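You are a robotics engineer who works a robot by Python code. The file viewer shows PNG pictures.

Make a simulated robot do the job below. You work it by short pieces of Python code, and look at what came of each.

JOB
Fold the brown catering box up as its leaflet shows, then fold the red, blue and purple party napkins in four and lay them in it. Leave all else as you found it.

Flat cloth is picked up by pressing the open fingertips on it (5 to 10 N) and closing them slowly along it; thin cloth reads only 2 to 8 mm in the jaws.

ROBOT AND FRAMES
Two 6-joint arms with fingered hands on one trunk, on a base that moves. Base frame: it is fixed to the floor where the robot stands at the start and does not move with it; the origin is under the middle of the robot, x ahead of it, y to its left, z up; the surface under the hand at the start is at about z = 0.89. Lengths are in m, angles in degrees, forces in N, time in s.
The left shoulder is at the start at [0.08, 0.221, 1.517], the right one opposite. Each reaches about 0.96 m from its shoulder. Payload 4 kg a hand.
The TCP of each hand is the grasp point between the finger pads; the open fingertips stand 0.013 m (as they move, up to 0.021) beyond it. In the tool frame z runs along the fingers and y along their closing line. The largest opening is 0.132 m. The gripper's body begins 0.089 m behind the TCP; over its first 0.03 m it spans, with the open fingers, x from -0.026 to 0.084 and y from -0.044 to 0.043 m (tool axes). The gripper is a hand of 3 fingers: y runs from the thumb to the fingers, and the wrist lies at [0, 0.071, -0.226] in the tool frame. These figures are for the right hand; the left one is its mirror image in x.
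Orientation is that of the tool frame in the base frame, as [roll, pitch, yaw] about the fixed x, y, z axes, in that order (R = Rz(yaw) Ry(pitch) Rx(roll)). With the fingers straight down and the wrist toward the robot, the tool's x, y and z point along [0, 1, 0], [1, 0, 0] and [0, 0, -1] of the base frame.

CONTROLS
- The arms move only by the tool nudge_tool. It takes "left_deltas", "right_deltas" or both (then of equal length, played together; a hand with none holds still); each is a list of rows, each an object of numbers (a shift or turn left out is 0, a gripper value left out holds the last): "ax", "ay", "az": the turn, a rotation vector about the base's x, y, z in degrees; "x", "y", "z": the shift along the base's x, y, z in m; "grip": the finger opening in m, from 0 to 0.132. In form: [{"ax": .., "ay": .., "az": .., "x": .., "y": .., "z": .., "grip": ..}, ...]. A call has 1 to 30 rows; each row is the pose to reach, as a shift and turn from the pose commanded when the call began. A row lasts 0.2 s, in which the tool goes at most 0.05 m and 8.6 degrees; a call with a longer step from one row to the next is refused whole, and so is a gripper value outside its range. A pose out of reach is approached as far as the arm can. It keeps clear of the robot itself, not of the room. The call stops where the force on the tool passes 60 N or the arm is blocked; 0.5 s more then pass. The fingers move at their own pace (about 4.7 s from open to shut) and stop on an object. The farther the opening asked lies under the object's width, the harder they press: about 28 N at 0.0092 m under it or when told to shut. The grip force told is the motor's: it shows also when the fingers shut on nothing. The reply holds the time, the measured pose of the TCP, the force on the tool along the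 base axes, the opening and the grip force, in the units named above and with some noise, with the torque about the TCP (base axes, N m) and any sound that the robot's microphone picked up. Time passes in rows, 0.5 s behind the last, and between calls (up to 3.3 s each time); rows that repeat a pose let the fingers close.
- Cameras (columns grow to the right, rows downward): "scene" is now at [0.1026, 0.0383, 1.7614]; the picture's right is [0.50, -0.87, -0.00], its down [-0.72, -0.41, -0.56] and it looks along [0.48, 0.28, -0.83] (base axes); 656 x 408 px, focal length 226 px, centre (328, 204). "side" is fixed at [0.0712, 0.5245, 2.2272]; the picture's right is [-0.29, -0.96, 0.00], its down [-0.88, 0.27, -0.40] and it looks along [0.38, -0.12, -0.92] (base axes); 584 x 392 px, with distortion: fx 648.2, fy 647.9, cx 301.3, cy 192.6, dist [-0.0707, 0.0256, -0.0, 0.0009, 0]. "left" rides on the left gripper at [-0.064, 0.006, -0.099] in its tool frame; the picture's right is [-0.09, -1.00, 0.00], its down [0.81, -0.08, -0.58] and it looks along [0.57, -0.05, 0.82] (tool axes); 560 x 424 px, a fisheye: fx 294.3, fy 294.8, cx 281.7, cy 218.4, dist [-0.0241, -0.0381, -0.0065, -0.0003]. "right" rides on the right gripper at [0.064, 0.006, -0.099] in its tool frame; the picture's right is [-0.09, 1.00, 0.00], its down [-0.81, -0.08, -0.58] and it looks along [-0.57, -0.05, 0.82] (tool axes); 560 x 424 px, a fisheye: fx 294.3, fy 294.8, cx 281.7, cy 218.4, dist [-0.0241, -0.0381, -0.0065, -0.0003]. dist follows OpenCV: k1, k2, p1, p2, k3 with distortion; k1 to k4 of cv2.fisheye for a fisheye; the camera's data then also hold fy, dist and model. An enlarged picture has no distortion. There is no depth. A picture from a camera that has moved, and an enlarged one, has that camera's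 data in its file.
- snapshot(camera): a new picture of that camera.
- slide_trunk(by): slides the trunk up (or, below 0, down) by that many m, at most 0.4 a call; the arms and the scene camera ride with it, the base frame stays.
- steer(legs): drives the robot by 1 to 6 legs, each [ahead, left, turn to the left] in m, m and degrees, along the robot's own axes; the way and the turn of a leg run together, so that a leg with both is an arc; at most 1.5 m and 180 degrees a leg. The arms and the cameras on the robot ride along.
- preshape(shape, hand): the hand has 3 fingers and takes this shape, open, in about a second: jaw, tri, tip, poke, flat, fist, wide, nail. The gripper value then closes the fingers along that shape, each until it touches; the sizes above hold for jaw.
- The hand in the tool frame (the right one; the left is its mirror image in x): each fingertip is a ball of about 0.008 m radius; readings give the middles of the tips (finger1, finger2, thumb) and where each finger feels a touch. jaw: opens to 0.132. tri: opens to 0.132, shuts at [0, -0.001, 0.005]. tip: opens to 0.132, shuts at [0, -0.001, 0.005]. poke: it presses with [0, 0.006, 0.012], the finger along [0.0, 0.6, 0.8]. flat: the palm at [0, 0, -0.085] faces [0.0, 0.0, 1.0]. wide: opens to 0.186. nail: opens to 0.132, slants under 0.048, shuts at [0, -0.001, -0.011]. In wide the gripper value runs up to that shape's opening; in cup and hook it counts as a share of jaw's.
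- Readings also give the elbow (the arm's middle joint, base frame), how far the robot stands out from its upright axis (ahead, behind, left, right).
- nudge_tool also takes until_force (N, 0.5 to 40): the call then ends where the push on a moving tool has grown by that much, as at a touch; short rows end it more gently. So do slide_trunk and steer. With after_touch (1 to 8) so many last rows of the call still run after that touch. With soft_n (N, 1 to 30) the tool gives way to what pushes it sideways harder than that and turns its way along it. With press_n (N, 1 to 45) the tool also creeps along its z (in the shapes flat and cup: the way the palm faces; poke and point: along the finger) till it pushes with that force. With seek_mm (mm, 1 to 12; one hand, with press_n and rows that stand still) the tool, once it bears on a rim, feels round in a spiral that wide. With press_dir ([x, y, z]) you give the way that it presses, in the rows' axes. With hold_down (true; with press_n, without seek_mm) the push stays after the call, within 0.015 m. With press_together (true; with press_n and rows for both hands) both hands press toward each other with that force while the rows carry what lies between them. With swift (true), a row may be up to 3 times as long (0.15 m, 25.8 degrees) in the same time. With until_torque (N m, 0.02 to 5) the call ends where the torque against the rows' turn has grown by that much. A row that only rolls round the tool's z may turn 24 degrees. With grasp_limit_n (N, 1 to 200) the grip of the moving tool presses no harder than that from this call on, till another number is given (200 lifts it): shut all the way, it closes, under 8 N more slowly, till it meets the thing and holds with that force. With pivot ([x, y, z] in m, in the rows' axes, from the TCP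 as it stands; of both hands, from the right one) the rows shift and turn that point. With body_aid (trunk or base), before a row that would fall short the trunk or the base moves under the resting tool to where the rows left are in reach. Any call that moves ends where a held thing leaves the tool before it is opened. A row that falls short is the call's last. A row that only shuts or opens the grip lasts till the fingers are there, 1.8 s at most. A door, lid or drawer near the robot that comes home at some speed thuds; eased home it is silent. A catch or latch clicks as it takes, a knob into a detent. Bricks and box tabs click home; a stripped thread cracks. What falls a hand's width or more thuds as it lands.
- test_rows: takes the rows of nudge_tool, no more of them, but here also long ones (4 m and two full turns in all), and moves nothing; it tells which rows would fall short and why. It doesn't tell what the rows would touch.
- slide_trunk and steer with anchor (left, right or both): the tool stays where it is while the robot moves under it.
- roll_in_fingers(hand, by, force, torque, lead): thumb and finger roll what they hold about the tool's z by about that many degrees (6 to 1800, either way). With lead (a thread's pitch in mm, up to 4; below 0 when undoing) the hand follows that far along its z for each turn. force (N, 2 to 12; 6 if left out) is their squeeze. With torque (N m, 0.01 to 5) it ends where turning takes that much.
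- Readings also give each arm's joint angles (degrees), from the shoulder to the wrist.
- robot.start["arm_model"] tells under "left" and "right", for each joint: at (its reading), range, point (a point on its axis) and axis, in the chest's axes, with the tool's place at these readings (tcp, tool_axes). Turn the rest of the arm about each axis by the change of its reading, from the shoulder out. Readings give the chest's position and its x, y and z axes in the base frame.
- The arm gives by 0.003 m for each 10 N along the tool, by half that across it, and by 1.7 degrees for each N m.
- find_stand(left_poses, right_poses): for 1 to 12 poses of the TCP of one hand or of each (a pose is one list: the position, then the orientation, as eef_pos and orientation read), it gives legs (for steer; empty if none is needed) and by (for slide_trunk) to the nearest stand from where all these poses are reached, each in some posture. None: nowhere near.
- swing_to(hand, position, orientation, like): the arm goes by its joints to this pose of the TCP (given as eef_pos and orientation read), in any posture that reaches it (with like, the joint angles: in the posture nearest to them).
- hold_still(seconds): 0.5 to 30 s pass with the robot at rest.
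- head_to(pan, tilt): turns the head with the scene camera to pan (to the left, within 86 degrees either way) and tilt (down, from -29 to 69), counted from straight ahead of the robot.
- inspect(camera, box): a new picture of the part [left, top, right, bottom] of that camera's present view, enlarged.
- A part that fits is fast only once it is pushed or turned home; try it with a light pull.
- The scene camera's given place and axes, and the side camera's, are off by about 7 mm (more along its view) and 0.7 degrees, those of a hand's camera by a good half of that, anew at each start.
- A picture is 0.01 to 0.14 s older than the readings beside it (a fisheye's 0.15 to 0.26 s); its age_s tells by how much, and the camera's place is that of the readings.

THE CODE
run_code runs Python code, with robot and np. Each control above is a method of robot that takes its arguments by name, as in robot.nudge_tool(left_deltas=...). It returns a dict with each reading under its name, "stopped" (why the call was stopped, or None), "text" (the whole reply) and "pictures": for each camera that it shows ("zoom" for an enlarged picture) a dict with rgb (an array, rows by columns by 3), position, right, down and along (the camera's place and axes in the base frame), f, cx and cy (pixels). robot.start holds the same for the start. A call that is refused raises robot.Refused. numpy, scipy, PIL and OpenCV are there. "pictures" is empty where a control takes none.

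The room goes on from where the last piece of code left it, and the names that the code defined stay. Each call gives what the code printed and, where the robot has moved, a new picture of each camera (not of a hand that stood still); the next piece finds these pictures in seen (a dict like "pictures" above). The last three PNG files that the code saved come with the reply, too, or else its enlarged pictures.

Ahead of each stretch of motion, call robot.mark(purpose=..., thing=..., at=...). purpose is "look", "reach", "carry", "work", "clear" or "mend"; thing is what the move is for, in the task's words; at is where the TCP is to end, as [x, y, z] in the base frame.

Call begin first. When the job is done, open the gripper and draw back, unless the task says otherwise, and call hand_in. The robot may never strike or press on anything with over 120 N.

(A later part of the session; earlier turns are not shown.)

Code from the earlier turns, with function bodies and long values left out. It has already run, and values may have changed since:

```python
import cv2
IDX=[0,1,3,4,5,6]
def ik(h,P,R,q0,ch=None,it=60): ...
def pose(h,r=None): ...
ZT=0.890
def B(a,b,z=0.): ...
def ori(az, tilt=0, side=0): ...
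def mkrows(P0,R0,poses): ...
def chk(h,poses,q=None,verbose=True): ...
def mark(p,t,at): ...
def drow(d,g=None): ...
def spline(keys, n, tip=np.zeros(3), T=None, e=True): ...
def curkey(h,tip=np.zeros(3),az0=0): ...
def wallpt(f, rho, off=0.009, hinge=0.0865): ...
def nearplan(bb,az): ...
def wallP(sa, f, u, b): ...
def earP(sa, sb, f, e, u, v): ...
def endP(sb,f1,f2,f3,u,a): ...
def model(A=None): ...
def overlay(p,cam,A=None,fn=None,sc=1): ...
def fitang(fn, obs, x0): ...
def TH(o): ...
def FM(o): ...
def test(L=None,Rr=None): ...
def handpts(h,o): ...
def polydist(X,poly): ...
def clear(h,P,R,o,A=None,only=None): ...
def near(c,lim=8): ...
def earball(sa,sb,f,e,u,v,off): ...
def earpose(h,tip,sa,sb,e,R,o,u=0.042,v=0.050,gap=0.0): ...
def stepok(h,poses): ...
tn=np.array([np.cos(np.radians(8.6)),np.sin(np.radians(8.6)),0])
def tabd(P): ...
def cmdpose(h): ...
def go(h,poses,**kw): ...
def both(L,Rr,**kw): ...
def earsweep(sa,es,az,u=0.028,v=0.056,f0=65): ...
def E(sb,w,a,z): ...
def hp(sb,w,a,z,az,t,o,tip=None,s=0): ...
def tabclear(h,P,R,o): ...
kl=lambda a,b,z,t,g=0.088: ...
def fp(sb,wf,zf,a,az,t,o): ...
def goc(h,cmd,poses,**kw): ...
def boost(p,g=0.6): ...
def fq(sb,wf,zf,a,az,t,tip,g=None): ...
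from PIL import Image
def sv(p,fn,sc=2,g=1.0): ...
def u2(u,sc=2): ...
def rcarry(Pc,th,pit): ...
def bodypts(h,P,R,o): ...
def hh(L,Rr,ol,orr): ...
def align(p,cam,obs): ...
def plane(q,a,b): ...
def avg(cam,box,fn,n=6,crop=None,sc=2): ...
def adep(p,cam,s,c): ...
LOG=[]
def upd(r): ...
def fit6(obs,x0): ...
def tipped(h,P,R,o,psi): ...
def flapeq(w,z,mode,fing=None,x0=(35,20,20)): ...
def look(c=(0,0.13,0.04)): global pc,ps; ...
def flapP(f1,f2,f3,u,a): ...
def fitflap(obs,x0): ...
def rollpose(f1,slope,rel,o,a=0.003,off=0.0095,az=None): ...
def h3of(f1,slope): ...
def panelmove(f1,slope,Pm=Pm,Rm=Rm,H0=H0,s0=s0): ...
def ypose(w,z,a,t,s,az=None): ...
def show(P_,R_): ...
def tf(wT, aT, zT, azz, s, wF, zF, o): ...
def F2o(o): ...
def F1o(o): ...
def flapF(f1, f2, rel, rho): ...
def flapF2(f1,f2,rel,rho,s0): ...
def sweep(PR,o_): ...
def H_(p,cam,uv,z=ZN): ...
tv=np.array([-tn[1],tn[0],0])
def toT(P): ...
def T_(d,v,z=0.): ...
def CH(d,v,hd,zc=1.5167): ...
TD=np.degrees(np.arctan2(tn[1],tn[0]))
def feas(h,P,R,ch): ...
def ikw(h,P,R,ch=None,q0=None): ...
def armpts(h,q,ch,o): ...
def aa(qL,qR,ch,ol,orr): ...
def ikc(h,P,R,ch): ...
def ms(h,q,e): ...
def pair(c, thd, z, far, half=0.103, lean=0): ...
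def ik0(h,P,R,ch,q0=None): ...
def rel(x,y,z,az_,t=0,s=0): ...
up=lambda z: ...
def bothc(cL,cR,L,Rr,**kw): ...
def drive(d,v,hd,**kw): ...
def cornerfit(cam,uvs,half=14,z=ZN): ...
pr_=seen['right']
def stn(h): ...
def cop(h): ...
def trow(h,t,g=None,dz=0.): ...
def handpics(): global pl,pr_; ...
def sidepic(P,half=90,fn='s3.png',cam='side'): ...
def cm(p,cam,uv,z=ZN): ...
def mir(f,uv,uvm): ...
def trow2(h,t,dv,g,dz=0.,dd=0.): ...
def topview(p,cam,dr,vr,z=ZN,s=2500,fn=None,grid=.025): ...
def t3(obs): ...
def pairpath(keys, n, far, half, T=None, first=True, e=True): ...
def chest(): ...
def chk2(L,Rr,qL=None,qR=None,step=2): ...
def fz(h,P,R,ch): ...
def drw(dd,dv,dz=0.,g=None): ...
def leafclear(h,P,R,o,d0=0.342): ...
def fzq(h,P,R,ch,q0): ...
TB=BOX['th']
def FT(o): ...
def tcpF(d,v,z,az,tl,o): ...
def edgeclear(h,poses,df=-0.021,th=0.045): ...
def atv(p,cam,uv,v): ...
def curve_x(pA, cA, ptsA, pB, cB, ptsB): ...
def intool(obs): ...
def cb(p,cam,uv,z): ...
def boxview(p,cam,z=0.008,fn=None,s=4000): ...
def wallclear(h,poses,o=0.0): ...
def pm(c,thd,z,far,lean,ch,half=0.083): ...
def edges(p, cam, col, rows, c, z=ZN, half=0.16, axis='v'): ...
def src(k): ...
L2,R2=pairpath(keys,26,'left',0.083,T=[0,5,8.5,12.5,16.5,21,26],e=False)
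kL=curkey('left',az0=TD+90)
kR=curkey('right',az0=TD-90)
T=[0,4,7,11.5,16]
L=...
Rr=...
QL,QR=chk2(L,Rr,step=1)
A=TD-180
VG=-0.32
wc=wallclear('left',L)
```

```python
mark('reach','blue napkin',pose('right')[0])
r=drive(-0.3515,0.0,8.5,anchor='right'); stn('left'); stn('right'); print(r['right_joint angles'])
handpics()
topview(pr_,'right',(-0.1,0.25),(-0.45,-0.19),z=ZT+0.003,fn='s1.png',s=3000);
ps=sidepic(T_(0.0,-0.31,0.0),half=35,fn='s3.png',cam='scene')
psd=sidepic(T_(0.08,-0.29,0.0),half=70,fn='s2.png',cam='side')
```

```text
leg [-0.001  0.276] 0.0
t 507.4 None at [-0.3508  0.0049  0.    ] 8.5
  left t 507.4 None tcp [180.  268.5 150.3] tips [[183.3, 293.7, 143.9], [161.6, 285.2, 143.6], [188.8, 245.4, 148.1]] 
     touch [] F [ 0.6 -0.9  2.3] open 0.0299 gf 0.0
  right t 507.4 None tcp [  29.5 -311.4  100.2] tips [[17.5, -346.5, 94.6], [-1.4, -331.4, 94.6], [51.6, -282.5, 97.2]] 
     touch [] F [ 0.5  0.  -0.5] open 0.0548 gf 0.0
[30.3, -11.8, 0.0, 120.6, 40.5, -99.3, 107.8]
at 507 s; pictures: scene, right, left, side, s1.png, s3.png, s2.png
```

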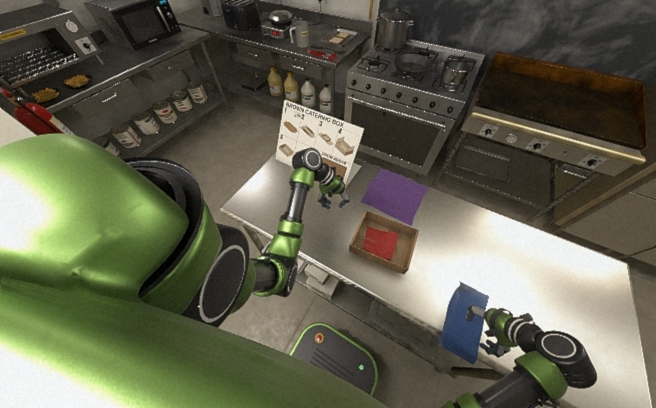

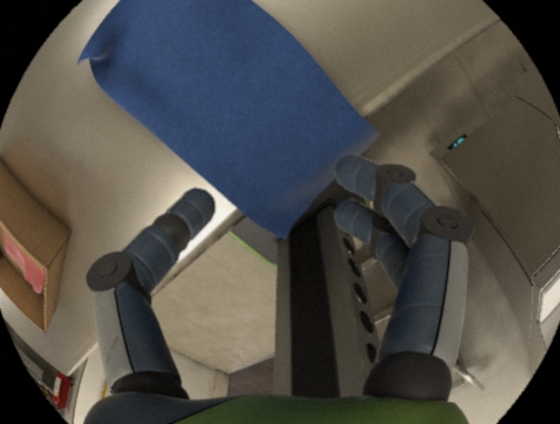

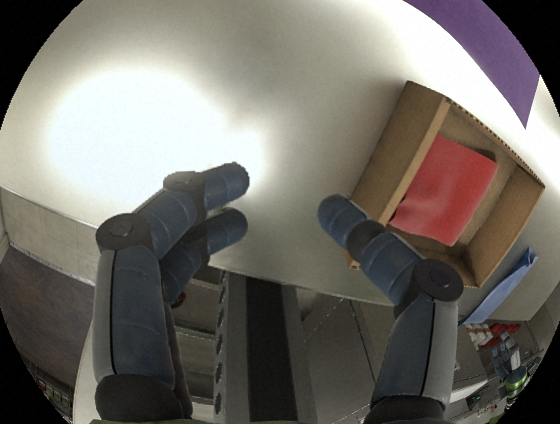

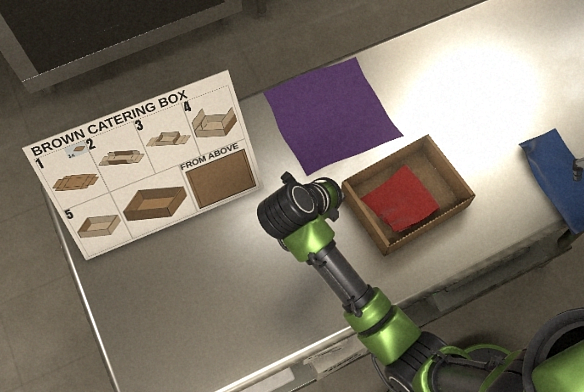

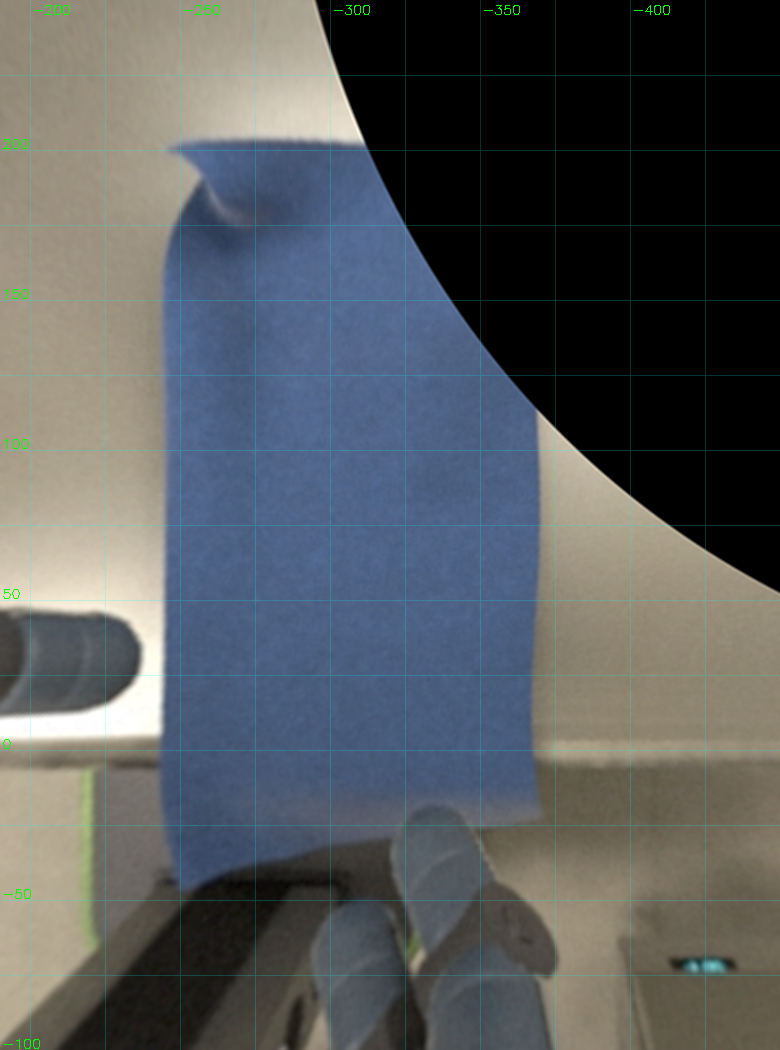

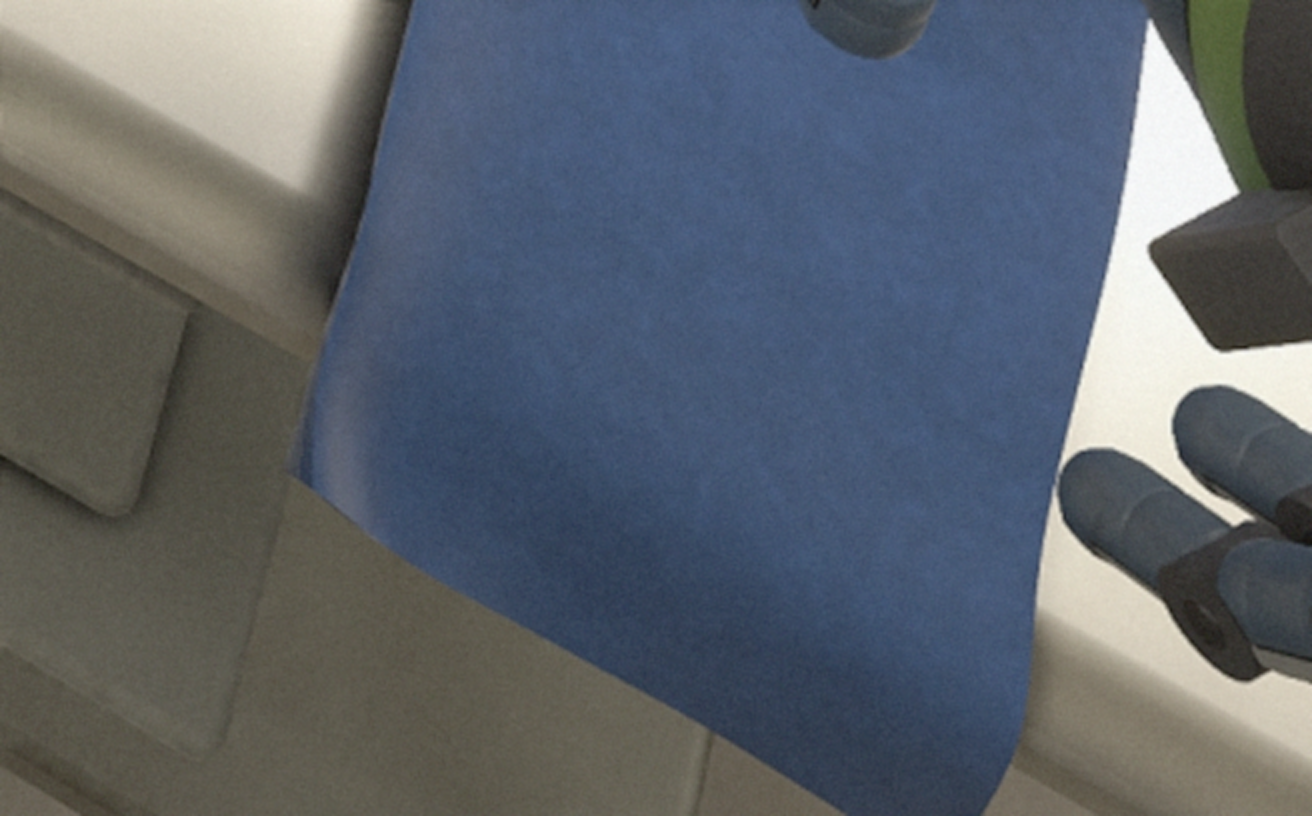

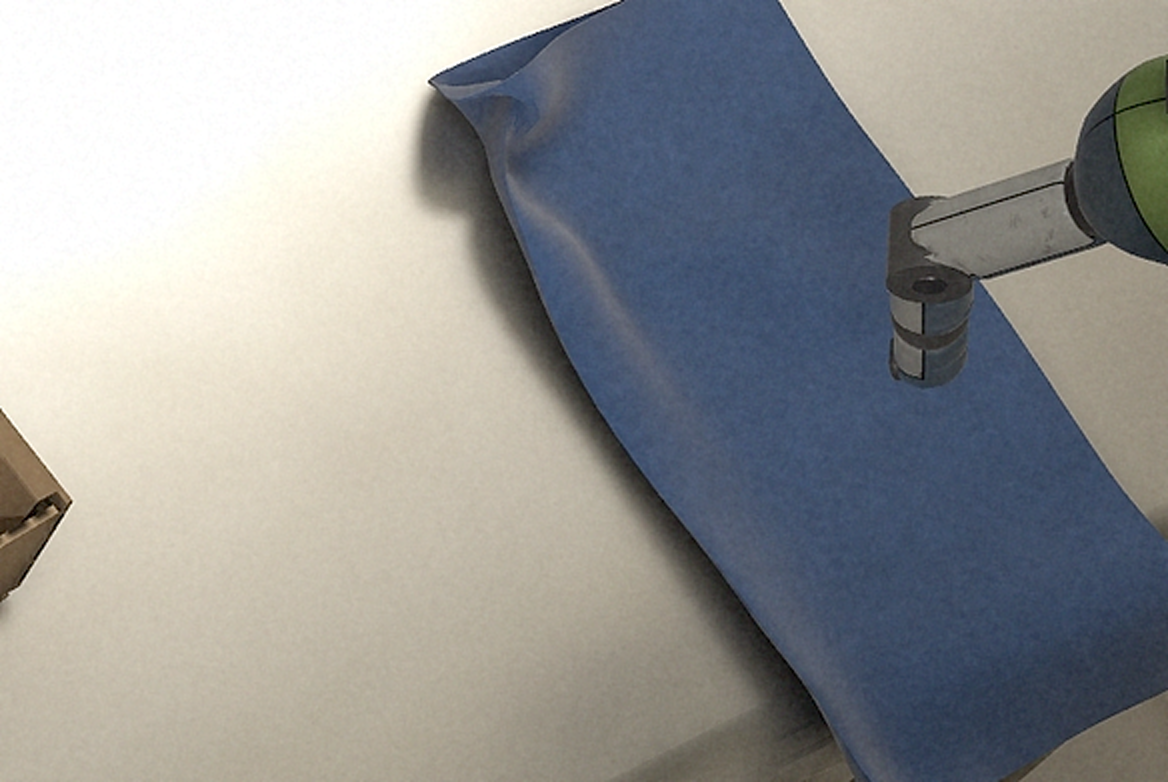

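```python
pz=robot.inspect(camera='right',box=[250,100,410,260])['pictures']['zoom']
Image.fromarray(cv2.resize(boost(pz,0.7),None,fx=2,fy=2,interpolation=cv2.INTER_CUBIC)).save('s1.png')
ps=sidepic(T_(-0.02,-0.31,-0.01),half=42,fn='s2.png',cam='scene')
topview(ps,'scene',(-0.10,0.06),(-0.45,-0.18),z=ZT,fn='s3.png',s=4000,grid=0.01);
print(toT(np.array(ps['position'])),toT(np.array(pz['position'])))
```

```text
[-0.253   0.041   0.8719] [ 0.0744 -0.3559  0.1982]
at 507 s; pictures: s1.png, s2.png, s3.png
```

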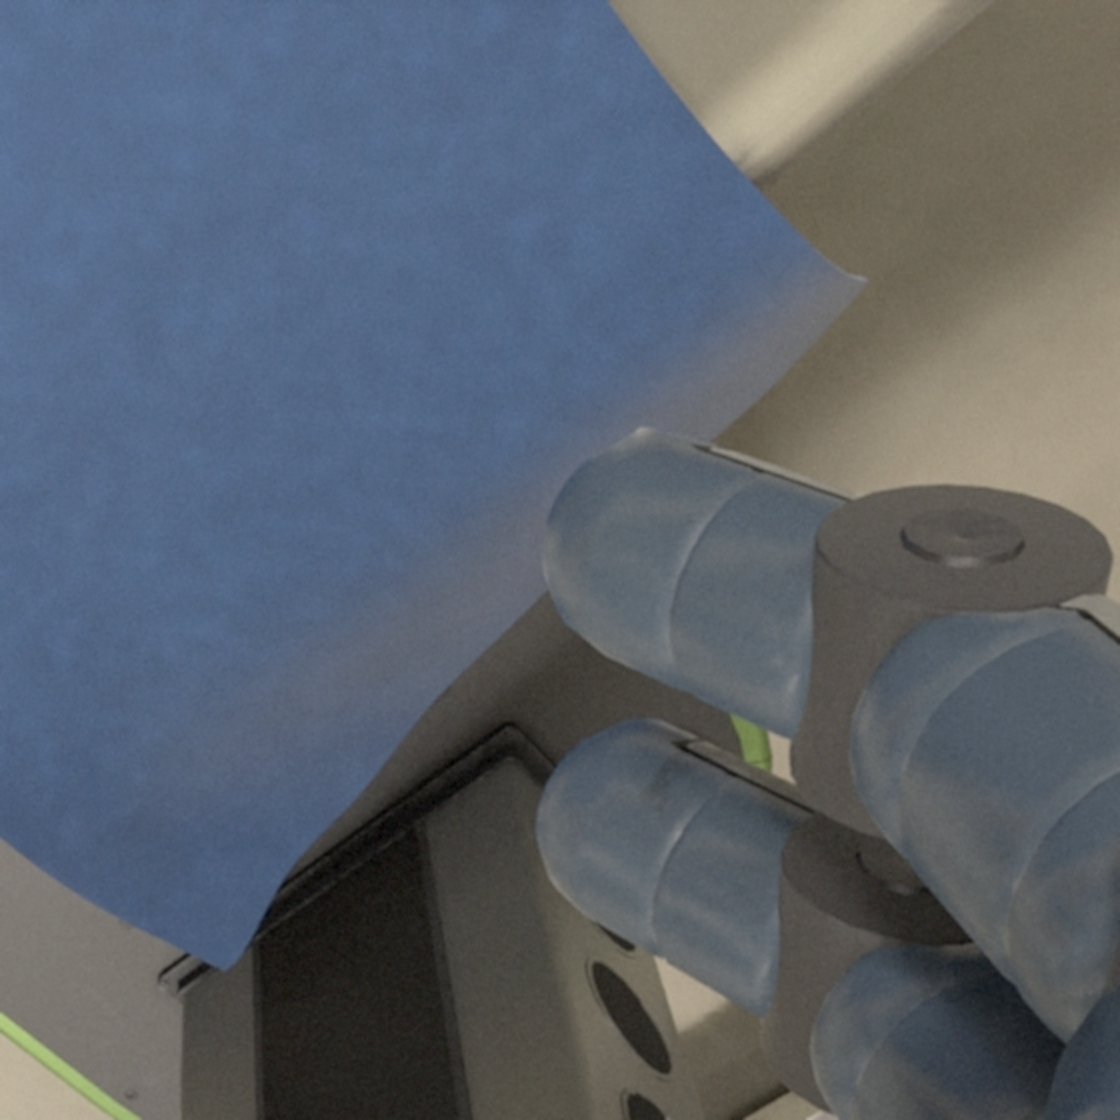

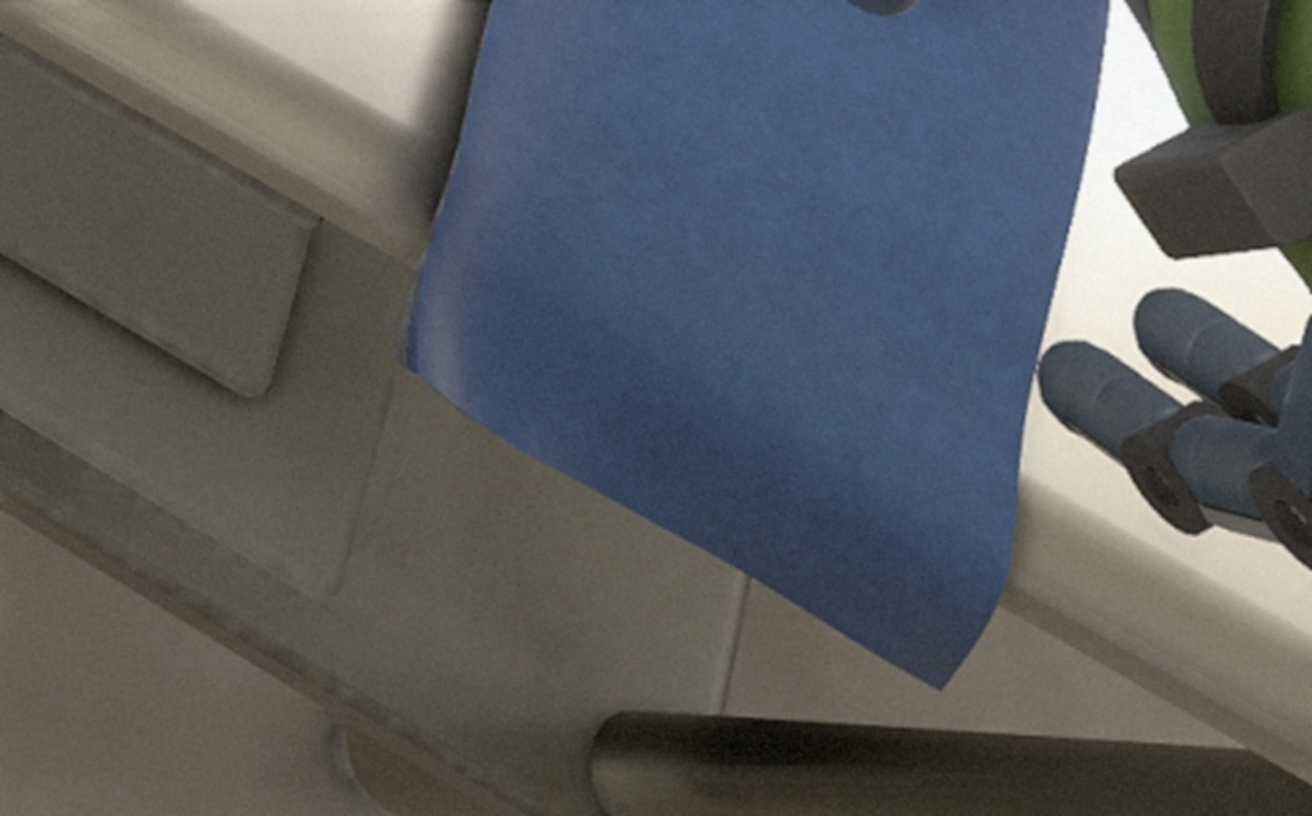

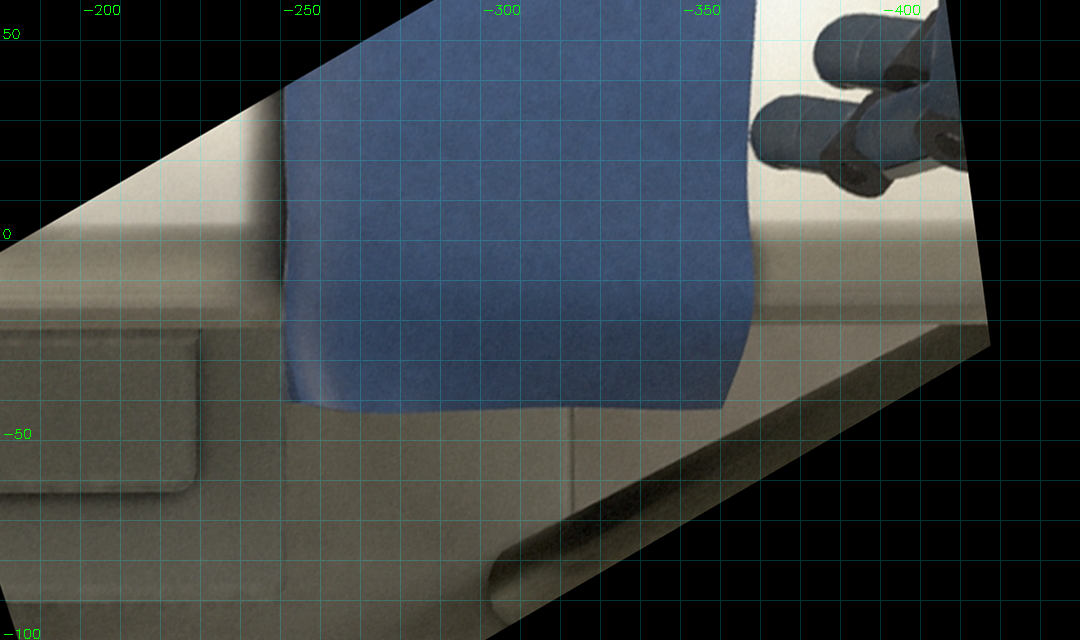

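```python
print(t3([(pz,'right',(224,969)),(ps,'scene',(402,360))]))
print(t3([(pz,'right',(866,281)),(ps,'scene',(942,689))]))
for x in curve_x(pz,'right',[(300,857),(380,775),(460,678),(545,597),(720,438),(800,358)],ps,'scene',[(402,360),(450,402),(500,437),(600,490),(700,547),(750,573),(850,635),(942,689)]): print(x)
print(cm(pz,'right',(900,70),ZT),cm(pz,'right',(780,170),ZT),cm(pz,'right',(990,0),ZT))
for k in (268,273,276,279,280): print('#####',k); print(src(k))
```

```text
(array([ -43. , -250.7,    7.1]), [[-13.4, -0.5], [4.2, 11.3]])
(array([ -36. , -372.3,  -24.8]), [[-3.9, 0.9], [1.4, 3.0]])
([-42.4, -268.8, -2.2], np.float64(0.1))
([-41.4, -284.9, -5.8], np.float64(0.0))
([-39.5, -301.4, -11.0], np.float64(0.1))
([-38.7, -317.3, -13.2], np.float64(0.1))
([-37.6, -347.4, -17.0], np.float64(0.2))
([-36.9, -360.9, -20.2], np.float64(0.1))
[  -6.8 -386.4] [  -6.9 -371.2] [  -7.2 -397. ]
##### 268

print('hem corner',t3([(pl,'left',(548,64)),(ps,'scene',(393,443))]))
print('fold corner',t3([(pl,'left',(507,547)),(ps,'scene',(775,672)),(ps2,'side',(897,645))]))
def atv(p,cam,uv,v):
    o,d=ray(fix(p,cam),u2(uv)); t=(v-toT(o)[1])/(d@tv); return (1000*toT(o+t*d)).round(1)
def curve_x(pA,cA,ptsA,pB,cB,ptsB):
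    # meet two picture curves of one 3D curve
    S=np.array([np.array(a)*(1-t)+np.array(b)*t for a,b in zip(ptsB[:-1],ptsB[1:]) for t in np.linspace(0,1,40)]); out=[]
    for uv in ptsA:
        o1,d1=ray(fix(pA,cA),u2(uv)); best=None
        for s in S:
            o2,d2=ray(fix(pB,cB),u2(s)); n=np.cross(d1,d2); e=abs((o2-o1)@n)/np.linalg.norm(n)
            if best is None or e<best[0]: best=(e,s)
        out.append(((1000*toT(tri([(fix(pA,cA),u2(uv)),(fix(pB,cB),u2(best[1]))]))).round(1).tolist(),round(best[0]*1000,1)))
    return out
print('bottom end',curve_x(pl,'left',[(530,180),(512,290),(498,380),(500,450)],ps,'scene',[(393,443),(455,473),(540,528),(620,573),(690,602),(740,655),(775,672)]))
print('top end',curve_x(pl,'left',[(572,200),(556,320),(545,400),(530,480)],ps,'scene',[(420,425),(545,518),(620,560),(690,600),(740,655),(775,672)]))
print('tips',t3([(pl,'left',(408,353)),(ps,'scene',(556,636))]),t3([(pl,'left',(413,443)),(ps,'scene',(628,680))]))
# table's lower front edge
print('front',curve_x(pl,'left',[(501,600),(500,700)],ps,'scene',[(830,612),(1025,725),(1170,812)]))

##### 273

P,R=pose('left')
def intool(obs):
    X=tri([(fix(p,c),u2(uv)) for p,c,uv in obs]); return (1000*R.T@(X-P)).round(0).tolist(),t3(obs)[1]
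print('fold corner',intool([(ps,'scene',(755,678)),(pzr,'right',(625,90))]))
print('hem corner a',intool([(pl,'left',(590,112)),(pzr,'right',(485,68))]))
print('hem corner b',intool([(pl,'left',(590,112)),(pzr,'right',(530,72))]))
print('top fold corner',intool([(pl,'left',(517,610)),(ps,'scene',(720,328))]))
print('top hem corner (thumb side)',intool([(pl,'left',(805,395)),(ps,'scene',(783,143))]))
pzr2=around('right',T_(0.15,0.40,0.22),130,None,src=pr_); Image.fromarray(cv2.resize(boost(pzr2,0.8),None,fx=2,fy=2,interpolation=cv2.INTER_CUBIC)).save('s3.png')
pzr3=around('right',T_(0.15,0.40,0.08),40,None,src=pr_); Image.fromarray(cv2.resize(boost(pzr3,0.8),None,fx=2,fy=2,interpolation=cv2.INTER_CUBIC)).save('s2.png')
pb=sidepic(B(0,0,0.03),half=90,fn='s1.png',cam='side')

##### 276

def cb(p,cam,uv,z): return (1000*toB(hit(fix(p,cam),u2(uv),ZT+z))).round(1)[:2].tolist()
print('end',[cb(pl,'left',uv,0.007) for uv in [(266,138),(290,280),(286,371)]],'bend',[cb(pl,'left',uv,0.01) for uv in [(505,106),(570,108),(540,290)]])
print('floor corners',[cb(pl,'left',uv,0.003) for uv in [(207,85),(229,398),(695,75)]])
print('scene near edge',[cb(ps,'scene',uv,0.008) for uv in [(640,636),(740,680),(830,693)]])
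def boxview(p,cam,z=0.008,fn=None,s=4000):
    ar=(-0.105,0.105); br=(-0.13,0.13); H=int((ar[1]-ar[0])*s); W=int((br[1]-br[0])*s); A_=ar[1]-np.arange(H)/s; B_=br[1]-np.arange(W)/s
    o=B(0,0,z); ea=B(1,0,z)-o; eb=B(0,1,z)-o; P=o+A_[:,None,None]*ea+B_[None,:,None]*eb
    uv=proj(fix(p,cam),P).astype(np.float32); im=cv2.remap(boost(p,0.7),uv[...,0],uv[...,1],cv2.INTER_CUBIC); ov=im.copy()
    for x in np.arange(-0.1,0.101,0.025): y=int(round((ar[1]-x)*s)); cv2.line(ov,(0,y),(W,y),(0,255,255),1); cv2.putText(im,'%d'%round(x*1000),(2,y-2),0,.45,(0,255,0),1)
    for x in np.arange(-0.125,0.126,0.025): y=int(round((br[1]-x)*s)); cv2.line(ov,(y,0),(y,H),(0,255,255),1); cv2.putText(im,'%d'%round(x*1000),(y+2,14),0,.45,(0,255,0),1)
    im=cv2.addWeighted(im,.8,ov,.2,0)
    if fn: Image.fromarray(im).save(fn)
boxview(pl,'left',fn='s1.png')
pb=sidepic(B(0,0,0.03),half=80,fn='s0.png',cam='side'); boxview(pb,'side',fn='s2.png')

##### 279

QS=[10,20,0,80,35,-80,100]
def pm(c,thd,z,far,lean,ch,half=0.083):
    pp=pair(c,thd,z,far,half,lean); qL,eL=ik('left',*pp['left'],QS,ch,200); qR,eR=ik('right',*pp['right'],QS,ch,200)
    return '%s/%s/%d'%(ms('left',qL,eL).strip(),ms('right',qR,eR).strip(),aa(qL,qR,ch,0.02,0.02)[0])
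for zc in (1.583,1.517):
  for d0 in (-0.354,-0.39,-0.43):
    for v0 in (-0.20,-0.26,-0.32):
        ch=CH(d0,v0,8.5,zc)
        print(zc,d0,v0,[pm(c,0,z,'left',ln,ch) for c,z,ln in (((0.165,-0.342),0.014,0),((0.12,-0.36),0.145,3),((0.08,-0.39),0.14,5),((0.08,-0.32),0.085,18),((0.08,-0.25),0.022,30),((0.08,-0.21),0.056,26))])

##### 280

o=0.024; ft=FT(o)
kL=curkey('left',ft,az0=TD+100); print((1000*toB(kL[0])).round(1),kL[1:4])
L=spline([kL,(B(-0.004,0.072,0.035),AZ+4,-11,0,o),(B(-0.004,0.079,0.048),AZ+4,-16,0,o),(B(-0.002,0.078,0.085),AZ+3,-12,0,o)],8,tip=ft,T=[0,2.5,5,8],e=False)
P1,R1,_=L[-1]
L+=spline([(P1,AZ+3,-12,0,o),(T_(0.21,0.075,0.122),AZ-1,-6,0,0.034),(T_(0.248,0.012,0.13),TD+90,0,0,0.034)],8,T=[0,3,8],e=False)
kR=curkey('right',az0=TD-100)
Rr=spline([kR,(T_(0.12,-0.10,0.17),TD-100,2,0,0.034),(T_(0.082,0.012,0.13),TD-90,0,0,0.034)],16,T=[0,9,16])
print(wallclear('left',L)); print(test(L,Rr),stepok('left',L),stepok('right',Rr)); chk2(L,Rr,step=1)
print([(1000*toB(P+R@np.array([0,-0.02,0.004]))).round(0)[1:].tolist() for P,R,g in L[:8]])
at 507 s; pictures: none, as the robot has not moved
```

```python
A=TD-180; VG=-0.309
k=curkey('right',az0=TD-128)
K=[k,(T_(-0.012,VG,0.062),A+20,23,0,0.058),(tcpF(-0.066,VG,-0.003,A,48,0.058),A,48,0,0.058),(tcpF(-0.055,VG,-0.028,A,55,0.058),A,55,0,0.058)]
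Rr=spline(K,17,T=[0,7,13.5,17],e=False)
print(test(None,Rr),stepok('right',Rr)); Q=chk('right',Rr); print(edgeclear('right',Rr,df=-0.0156))
print([(1000*toT(P+R@FT(g))).round(0)[[0,2]].tolist() for P,R,g in Rr])
print([(1000*toT(P+R@np.array([0,-g/2-0.008,0.004]))).round(0)[[0,2]].tolist() for P,R,g in Rr])
```

```text
right hand would fall short: row 5, 6, 7, 8, 9, 10, 11, 12, 13, 14, 15, 16, 17 (row 5: the arm would meet the robot's body; short by 0.005 m and 4.0 degrees; another posture of the arm reaches the last pose; with body_aid the robot looks for a place from which the rows are in reach)
right fingertips at the last pose, as now bent (base frame): [[0.353, -0.271, 0.863], [0.349, -0.248, 0.863], [0.391, -0.254, 0.922]]
right max step [0.008 6.036] 17
False True
right bad [] min margin 20.0 end [ 83. -33.  91.  98. -87.  57.]
[(80, 'f20.0'), (72, 'f10.0'), (65, 'f10.0'), (57, 'f10.0'), (51, 'f10.0'), (45, 'f10.0'), (40, 'f10.0'), (38, 'f10.0'), (37, 'f10.0'), (38, 'f10.0'), (40, 'f10.0'), (42, 'f10.0'), (43, 'f10.0'), (42, 'f10.0'), (38, 'th0.0'), (32, 'th0.0'), (26, 'th0.0')]
[[-2.0, 88.0], [-10.0, 80.0], [-18.0, 73.0], [-25.0, 65.0], [-31.0, 58.0], [-37.0, 50.0], [-42.0, 43.0], [-48.0, 36.0], [-53.0, 28.0], [-58.0, 21.0], [-63.0, 14.0], [-65.0, 7.0], [-66.0, 0.0], [-65.0, -6.0], [-63.0, -13.0], [-60.0, -21.0], [-55.0, -28.0]]
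[[49.0, 93.0], [45.0, 89.0], [41.0, 86.0], [36.0, 82.0], [32.0, 79.0], [27.0, 76.0], [21.0, 73.0], [15.0, 70.0], [8.0, 67.0], [1.0, 65.0], [-6.0, 62.0], [-12.0, 59.0], [-16.0, 55.0], [-18.0, 50.0], [-18.0, 45.0], [-16.0, 39.0], [-13.0, 33.0]]
at 507 s; pictures: scene, side
```

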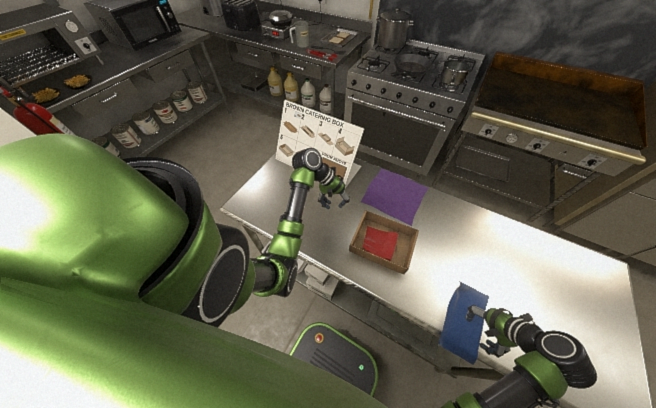

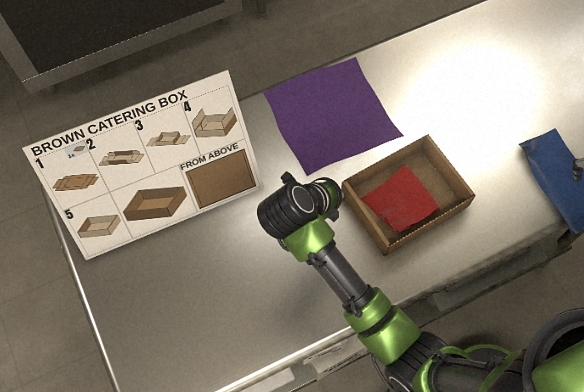

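```python
for l in LOG:
    if abs(l['clock']-414.8)<0.05 or abs(l['clock']-439.8)<0.05: print(l['left_joint angles'],l['robot x, y, heading'],l['left_elbow'])
def shifted(poses,dd,dv,dz=0): return [(P-tn*dd-tv*dv-up(dz),R,g) for P,R,g in poses]
P0,R0=pose('right')
for dd,dv in ((0,0.03),(0,0.05),(0,0.07),(0,0.09),(-0.04,0.0),(-0.04,0.03),(-0.04,0.05),(-0.08,0.0),(-0.08,0.03)):
    S=shifted([(P0,R0,0.058)]+Rr,dd,dv)
    tx=robot.test_rows(right_deltas=mkrows(P0,R0,S))['text']; print(dd,dv,tx[:110].replace('\n',' '))
```

```text
[89.2, -21.5, 0.0, 83.9, 94.9, -91.3, 62.1] [-0.0044, 0.0848, 8.5] [0.056, 0.211, 1.154]
[-15.8, 18.4, 0.0, 100.1, 36.6, -98.2, 124.9] [-0.0044, 0.0848, 8.5] [0.196, 0.293, 1.239]
0 0.03 right hand would fall short: row 7, 8, 9, 10, 11, 12, 13, 14, 15, 16, 17, 18 (row 7: the arm would meet the ro
0 0.05 every row is in reach right fingertips at the last pose, as now bent (base frame): [[0.36, -0.321, 0.863], [0.
0 0.07 every row is in reach right fingertips at the last pose, as now bent (base frame): [[0.363, -0.341, 0.863], [0
0 0.09 every row is in reach right fingertips at the last pose, as now bent (base frame): [[0.366, -0.36, 0.863], [0.
-0.04 0.0 right hand would fall short: row 8, 9, 10, 11, 12, 13, 14, 15, 16, 17, 18 (row 8: the arm would meet the robot
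-0.04 0.03 right hand would fall short: row 9, 10, 11, 12, 13, 14, 15, 16, 17, 18 (row 9: the arm would meet the robot's 
-0.04 0.05 every row is in reach right fingertips at the last pose, as now bent (base frame): [[0.4, -0.315, 0.863], [0.3
-0.08 0.0 right hand would fall short: row 10, 11, 12, 13, 14, 15, 16, 17, 18 (row 10: the arm would meet the robot's bo
-0.08 0.03 right hand would fall short: row 11, 12, 13, 14, 15, 16, 17, 18 (row 11: the arm would meet the robot's body;
at 507 s; pictures: scene, side
```

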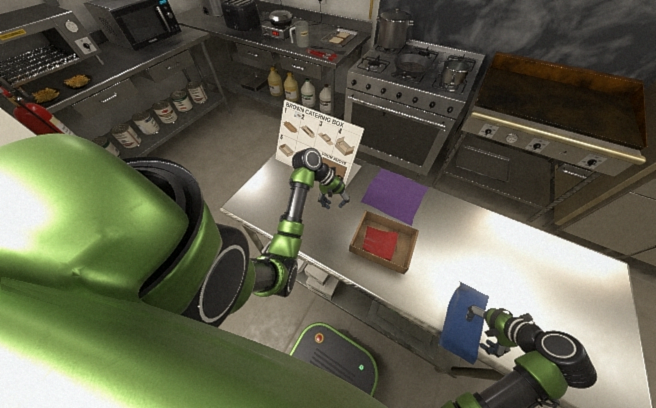

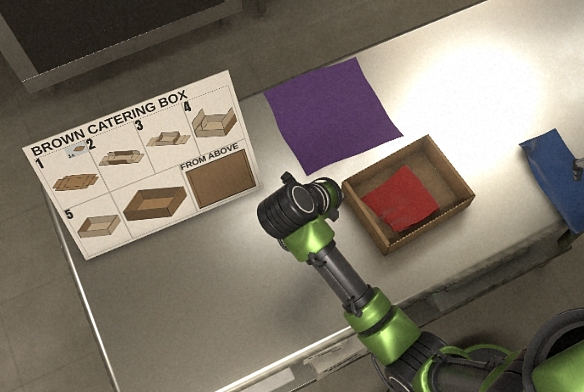

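```python
path=[(-0.047,-0.033,0.058),(-0.038,-0.035,0.058),(-0.030,-0.033,0.058),(-0.026,-0.027,0.058),(-0.0255,-0.020,0.055),(-0.0255,-0.013,0.051),(-0.0255,-0.007,0.046),(-0.0255,-0.002,0.041),(-0.026,0.003,0.036),(-0.0255,0.008,0.031),(-0.024,0.012,0.026),(-0.022,0.014,0.021),(-0.020,0.015,0.016),(-0.018,0.016,0.011),(-0.0165,0.017,0.006)]
U=[(tcpF(d,VG,z,A,55,o),ori(A,55),o) for d,z,o in path]
S=shifted([(P0,R0,0.058)]+Rr[1::2]+[Rr[-1]]+U,0,0.058)
tx=robot.test_rows(right_deltas=mkrows(P0,R0,S))['text']; print(tx[:100])
assert 'every row' in tx
mark('reach','blue napkin',Rr[-1][0])
r=drive(-0.3512,0.066,8.5,anchor='right')
k=curkey('right',az0=TD-128); K[0]=k
Rr=spline(K,17,T=[0,7,13.5,17],e=False)
ok=test(None,Rr) and stepok('right',Rr)
if ok:
    r=go('right',Rr); stn('right'); handpics()
    ps=sidepic(T_(-0.02,-0.31,-0.01),half=42,fn='s3.png',cam='scene')
    psd=sidepic(T_(0.02,-0.29,0.0),half=60,fn='s1.png',cam='side')
```

```text
every row is in reach
right fingertips at the last pose, as now bent (base frame): [[0.385, -0.325, 
leg [-0.     0.061] 0.0
t 509.8 None at [-0.3505  0.0623  0.    ] 8.4
right max step [0.008 6.036] 17
  right t 513.7 None tcp [ -38.  -308.9    5.7] tips [[-55.3, -320.6, -26.9], [-55.2, -297.2, -27.9], [-13.1, -308.6, 34.7]] 
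     touch [] F [-0.6 -0.1 -0.7] open 0.058 gf 0.1
at 514 s; pictures: scene, right, left, side, s2.png, s3.png, s1.png
```

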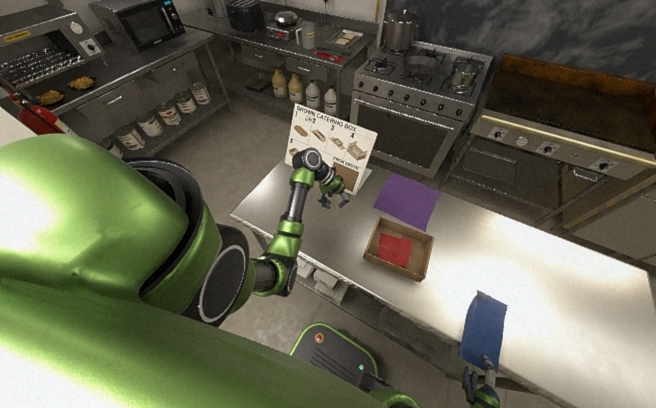

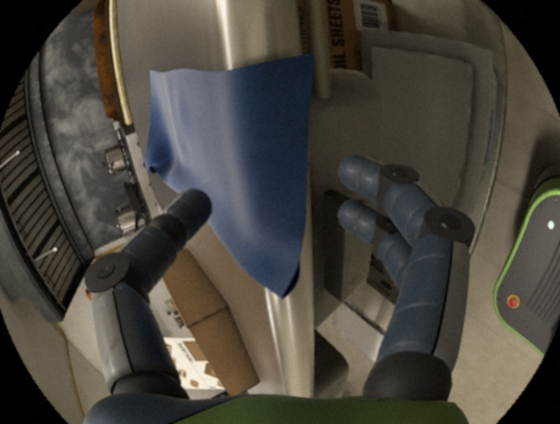

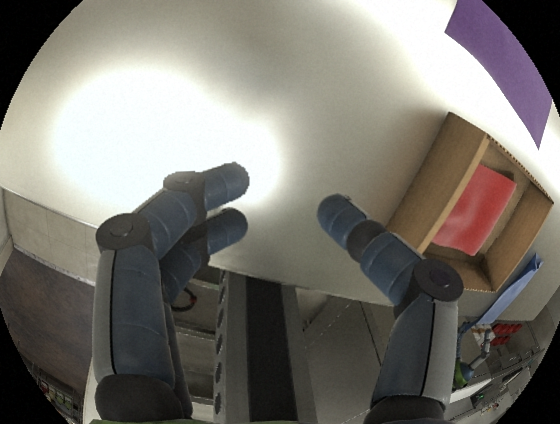

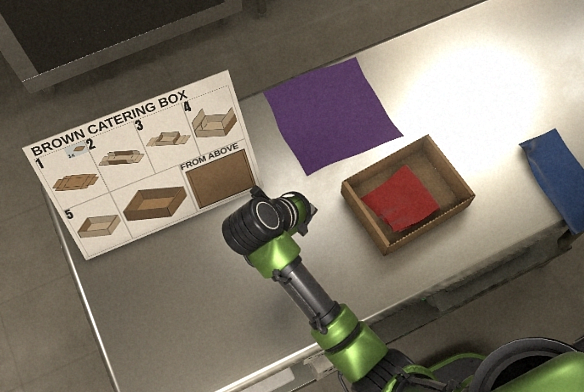

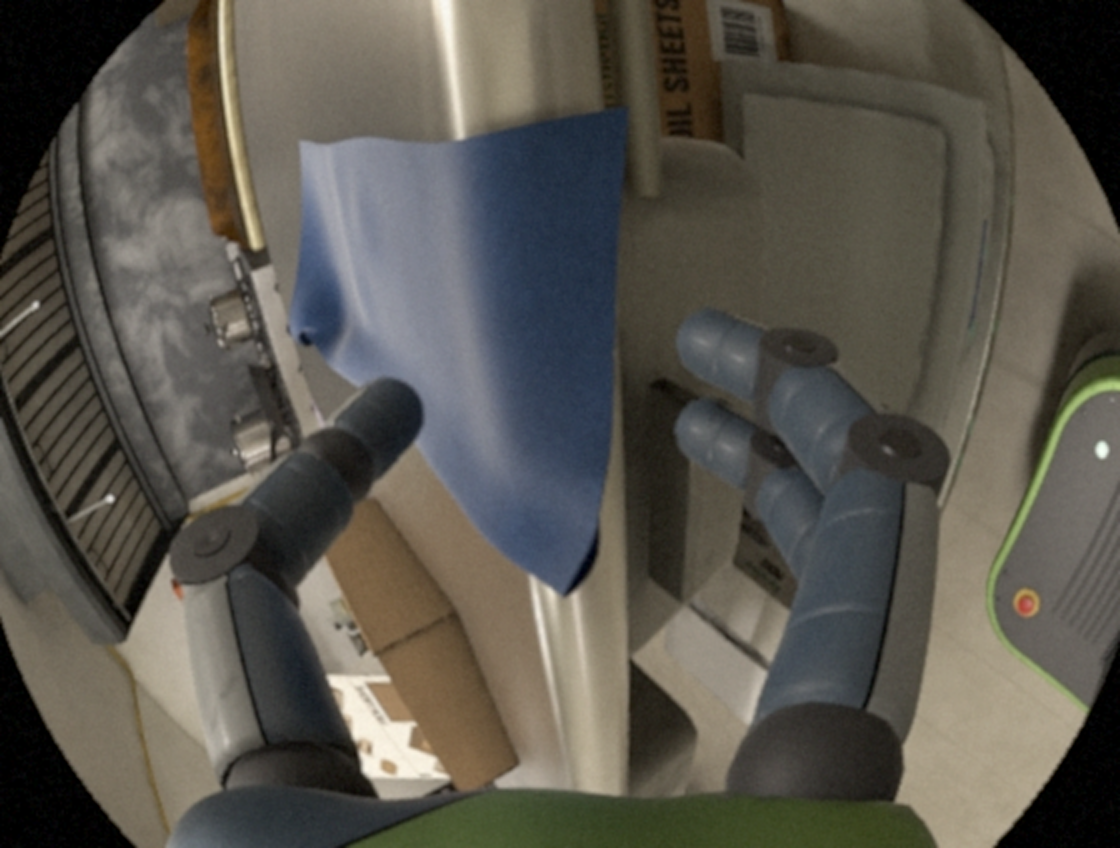

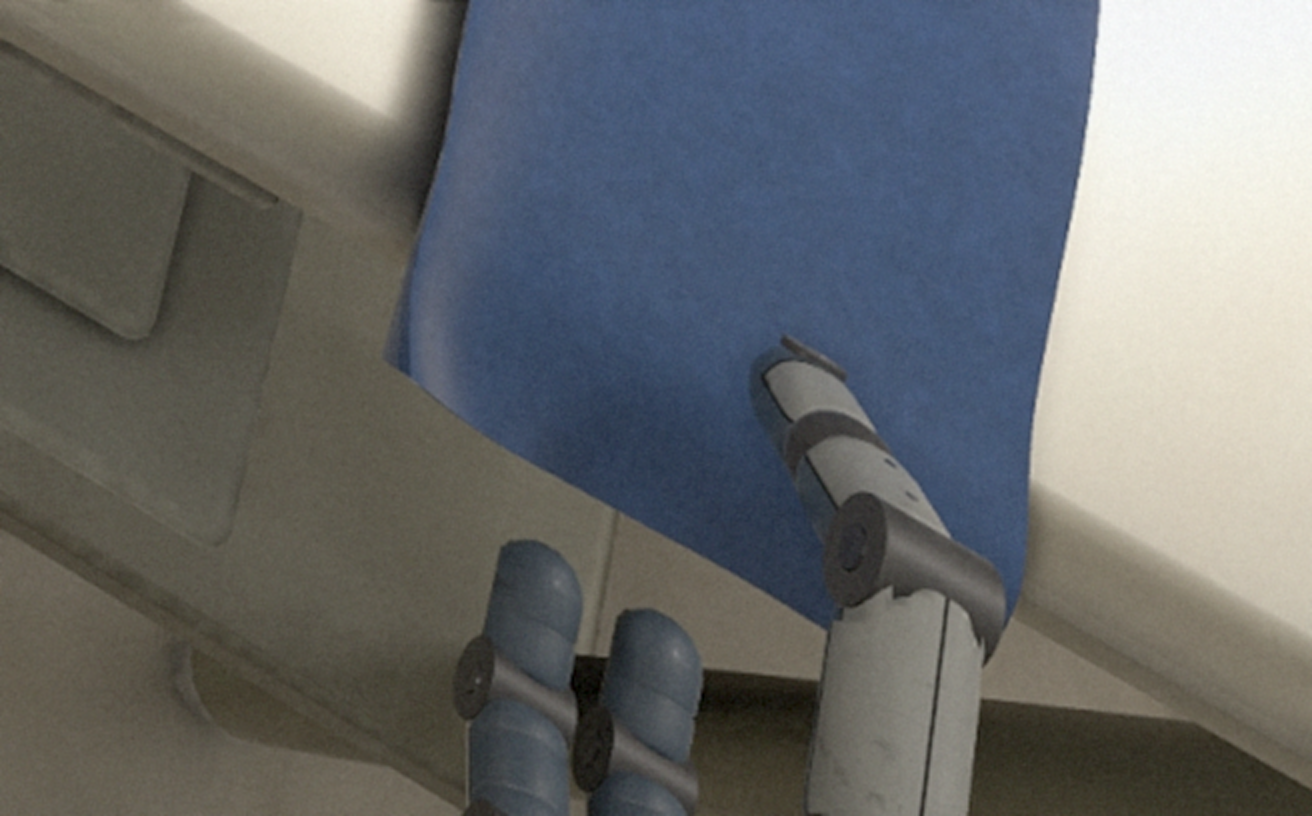

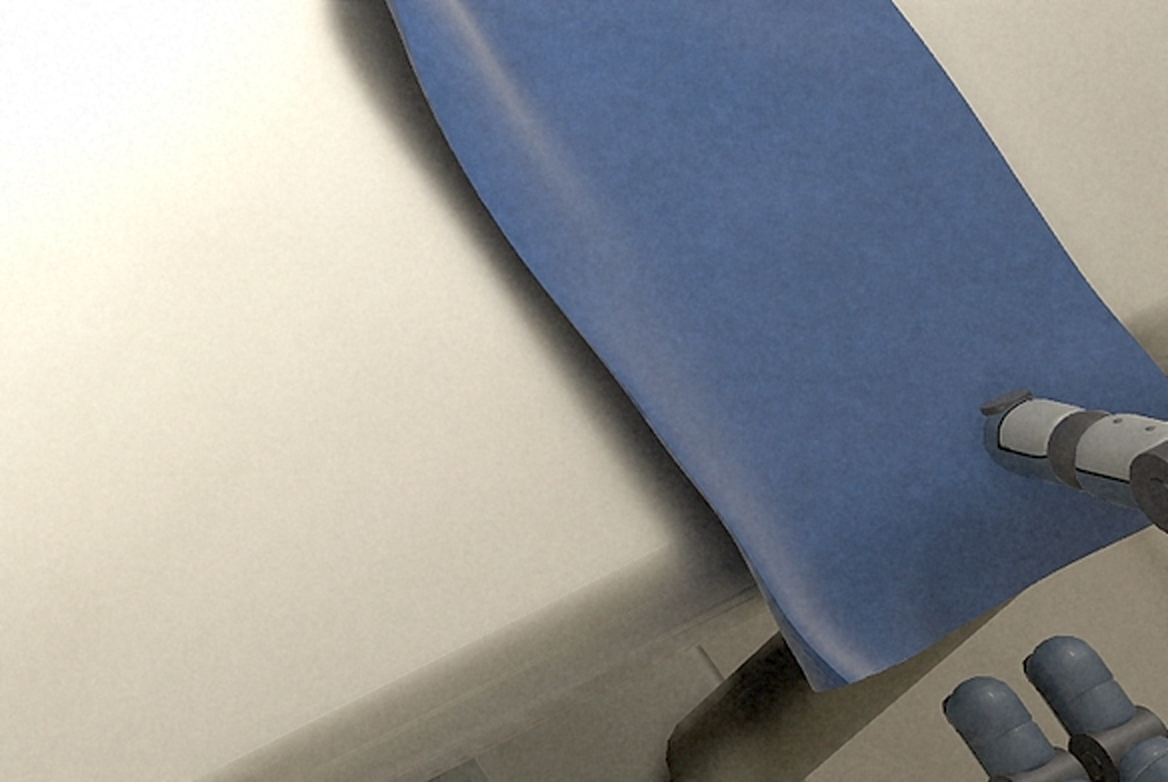

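```python
for uv in ((628,720),(600,40)):
    print([cm(pr_,'right',uv,ZT+z).tolist() for z in (-0.036,-0.040,-0.044)])
print(test(None,U),stepok('right',U)); print(edgeclear('right',U,df=-0.0156))
mark('reach','blue napkin',U[-1][0])
r=go('right',U[:8]); stn('right'); handpics()
ps=sidepic(T_(-0.02,-0.31,-0.01),half=42,fn='s3.png',cam='scene')
psd=sidepic(T_(0.02,-0.29,0.0),half=60,fn='s1.png',cam='side')
```

```text
[[-14.9, -79.7], [-9.8, -67.2], [-4.8, -54.6]]
[[-15.9, -389.0], [-10.9, -389.5], [-5.9, -389.9]]
right max step [0.01  0.141] 15
True True
[(21, 'th0.0'), (14, 'f10.0'), (6, 'f10.0'), (2, 'f10.0'), (2, 'f20.0'), (2, 'f10.0'), (2, 'f10.0'), (2, 'f10.0'), (3, 'f10.0'), (5, 'f10.0'), (7, 'f10.0'), (7, 'f10.0'), (8, 'f10.0'), (8, 'f10.0'), (9, 'f10.0')]
  right t 516.4 None tcp [ -13.3 -309.3   23.6] tips [[-25.6, -321.4, -2.3], [-25.9, -298.1, -3.4], [7.9, -309.5, 46.7]] 
     touch [] F [ 0.  -0.5 -0.8] open 0.0409 gf 0.1
at 516 s; pictures: scene, right, side, s2.png, s3.png, s1.png
```

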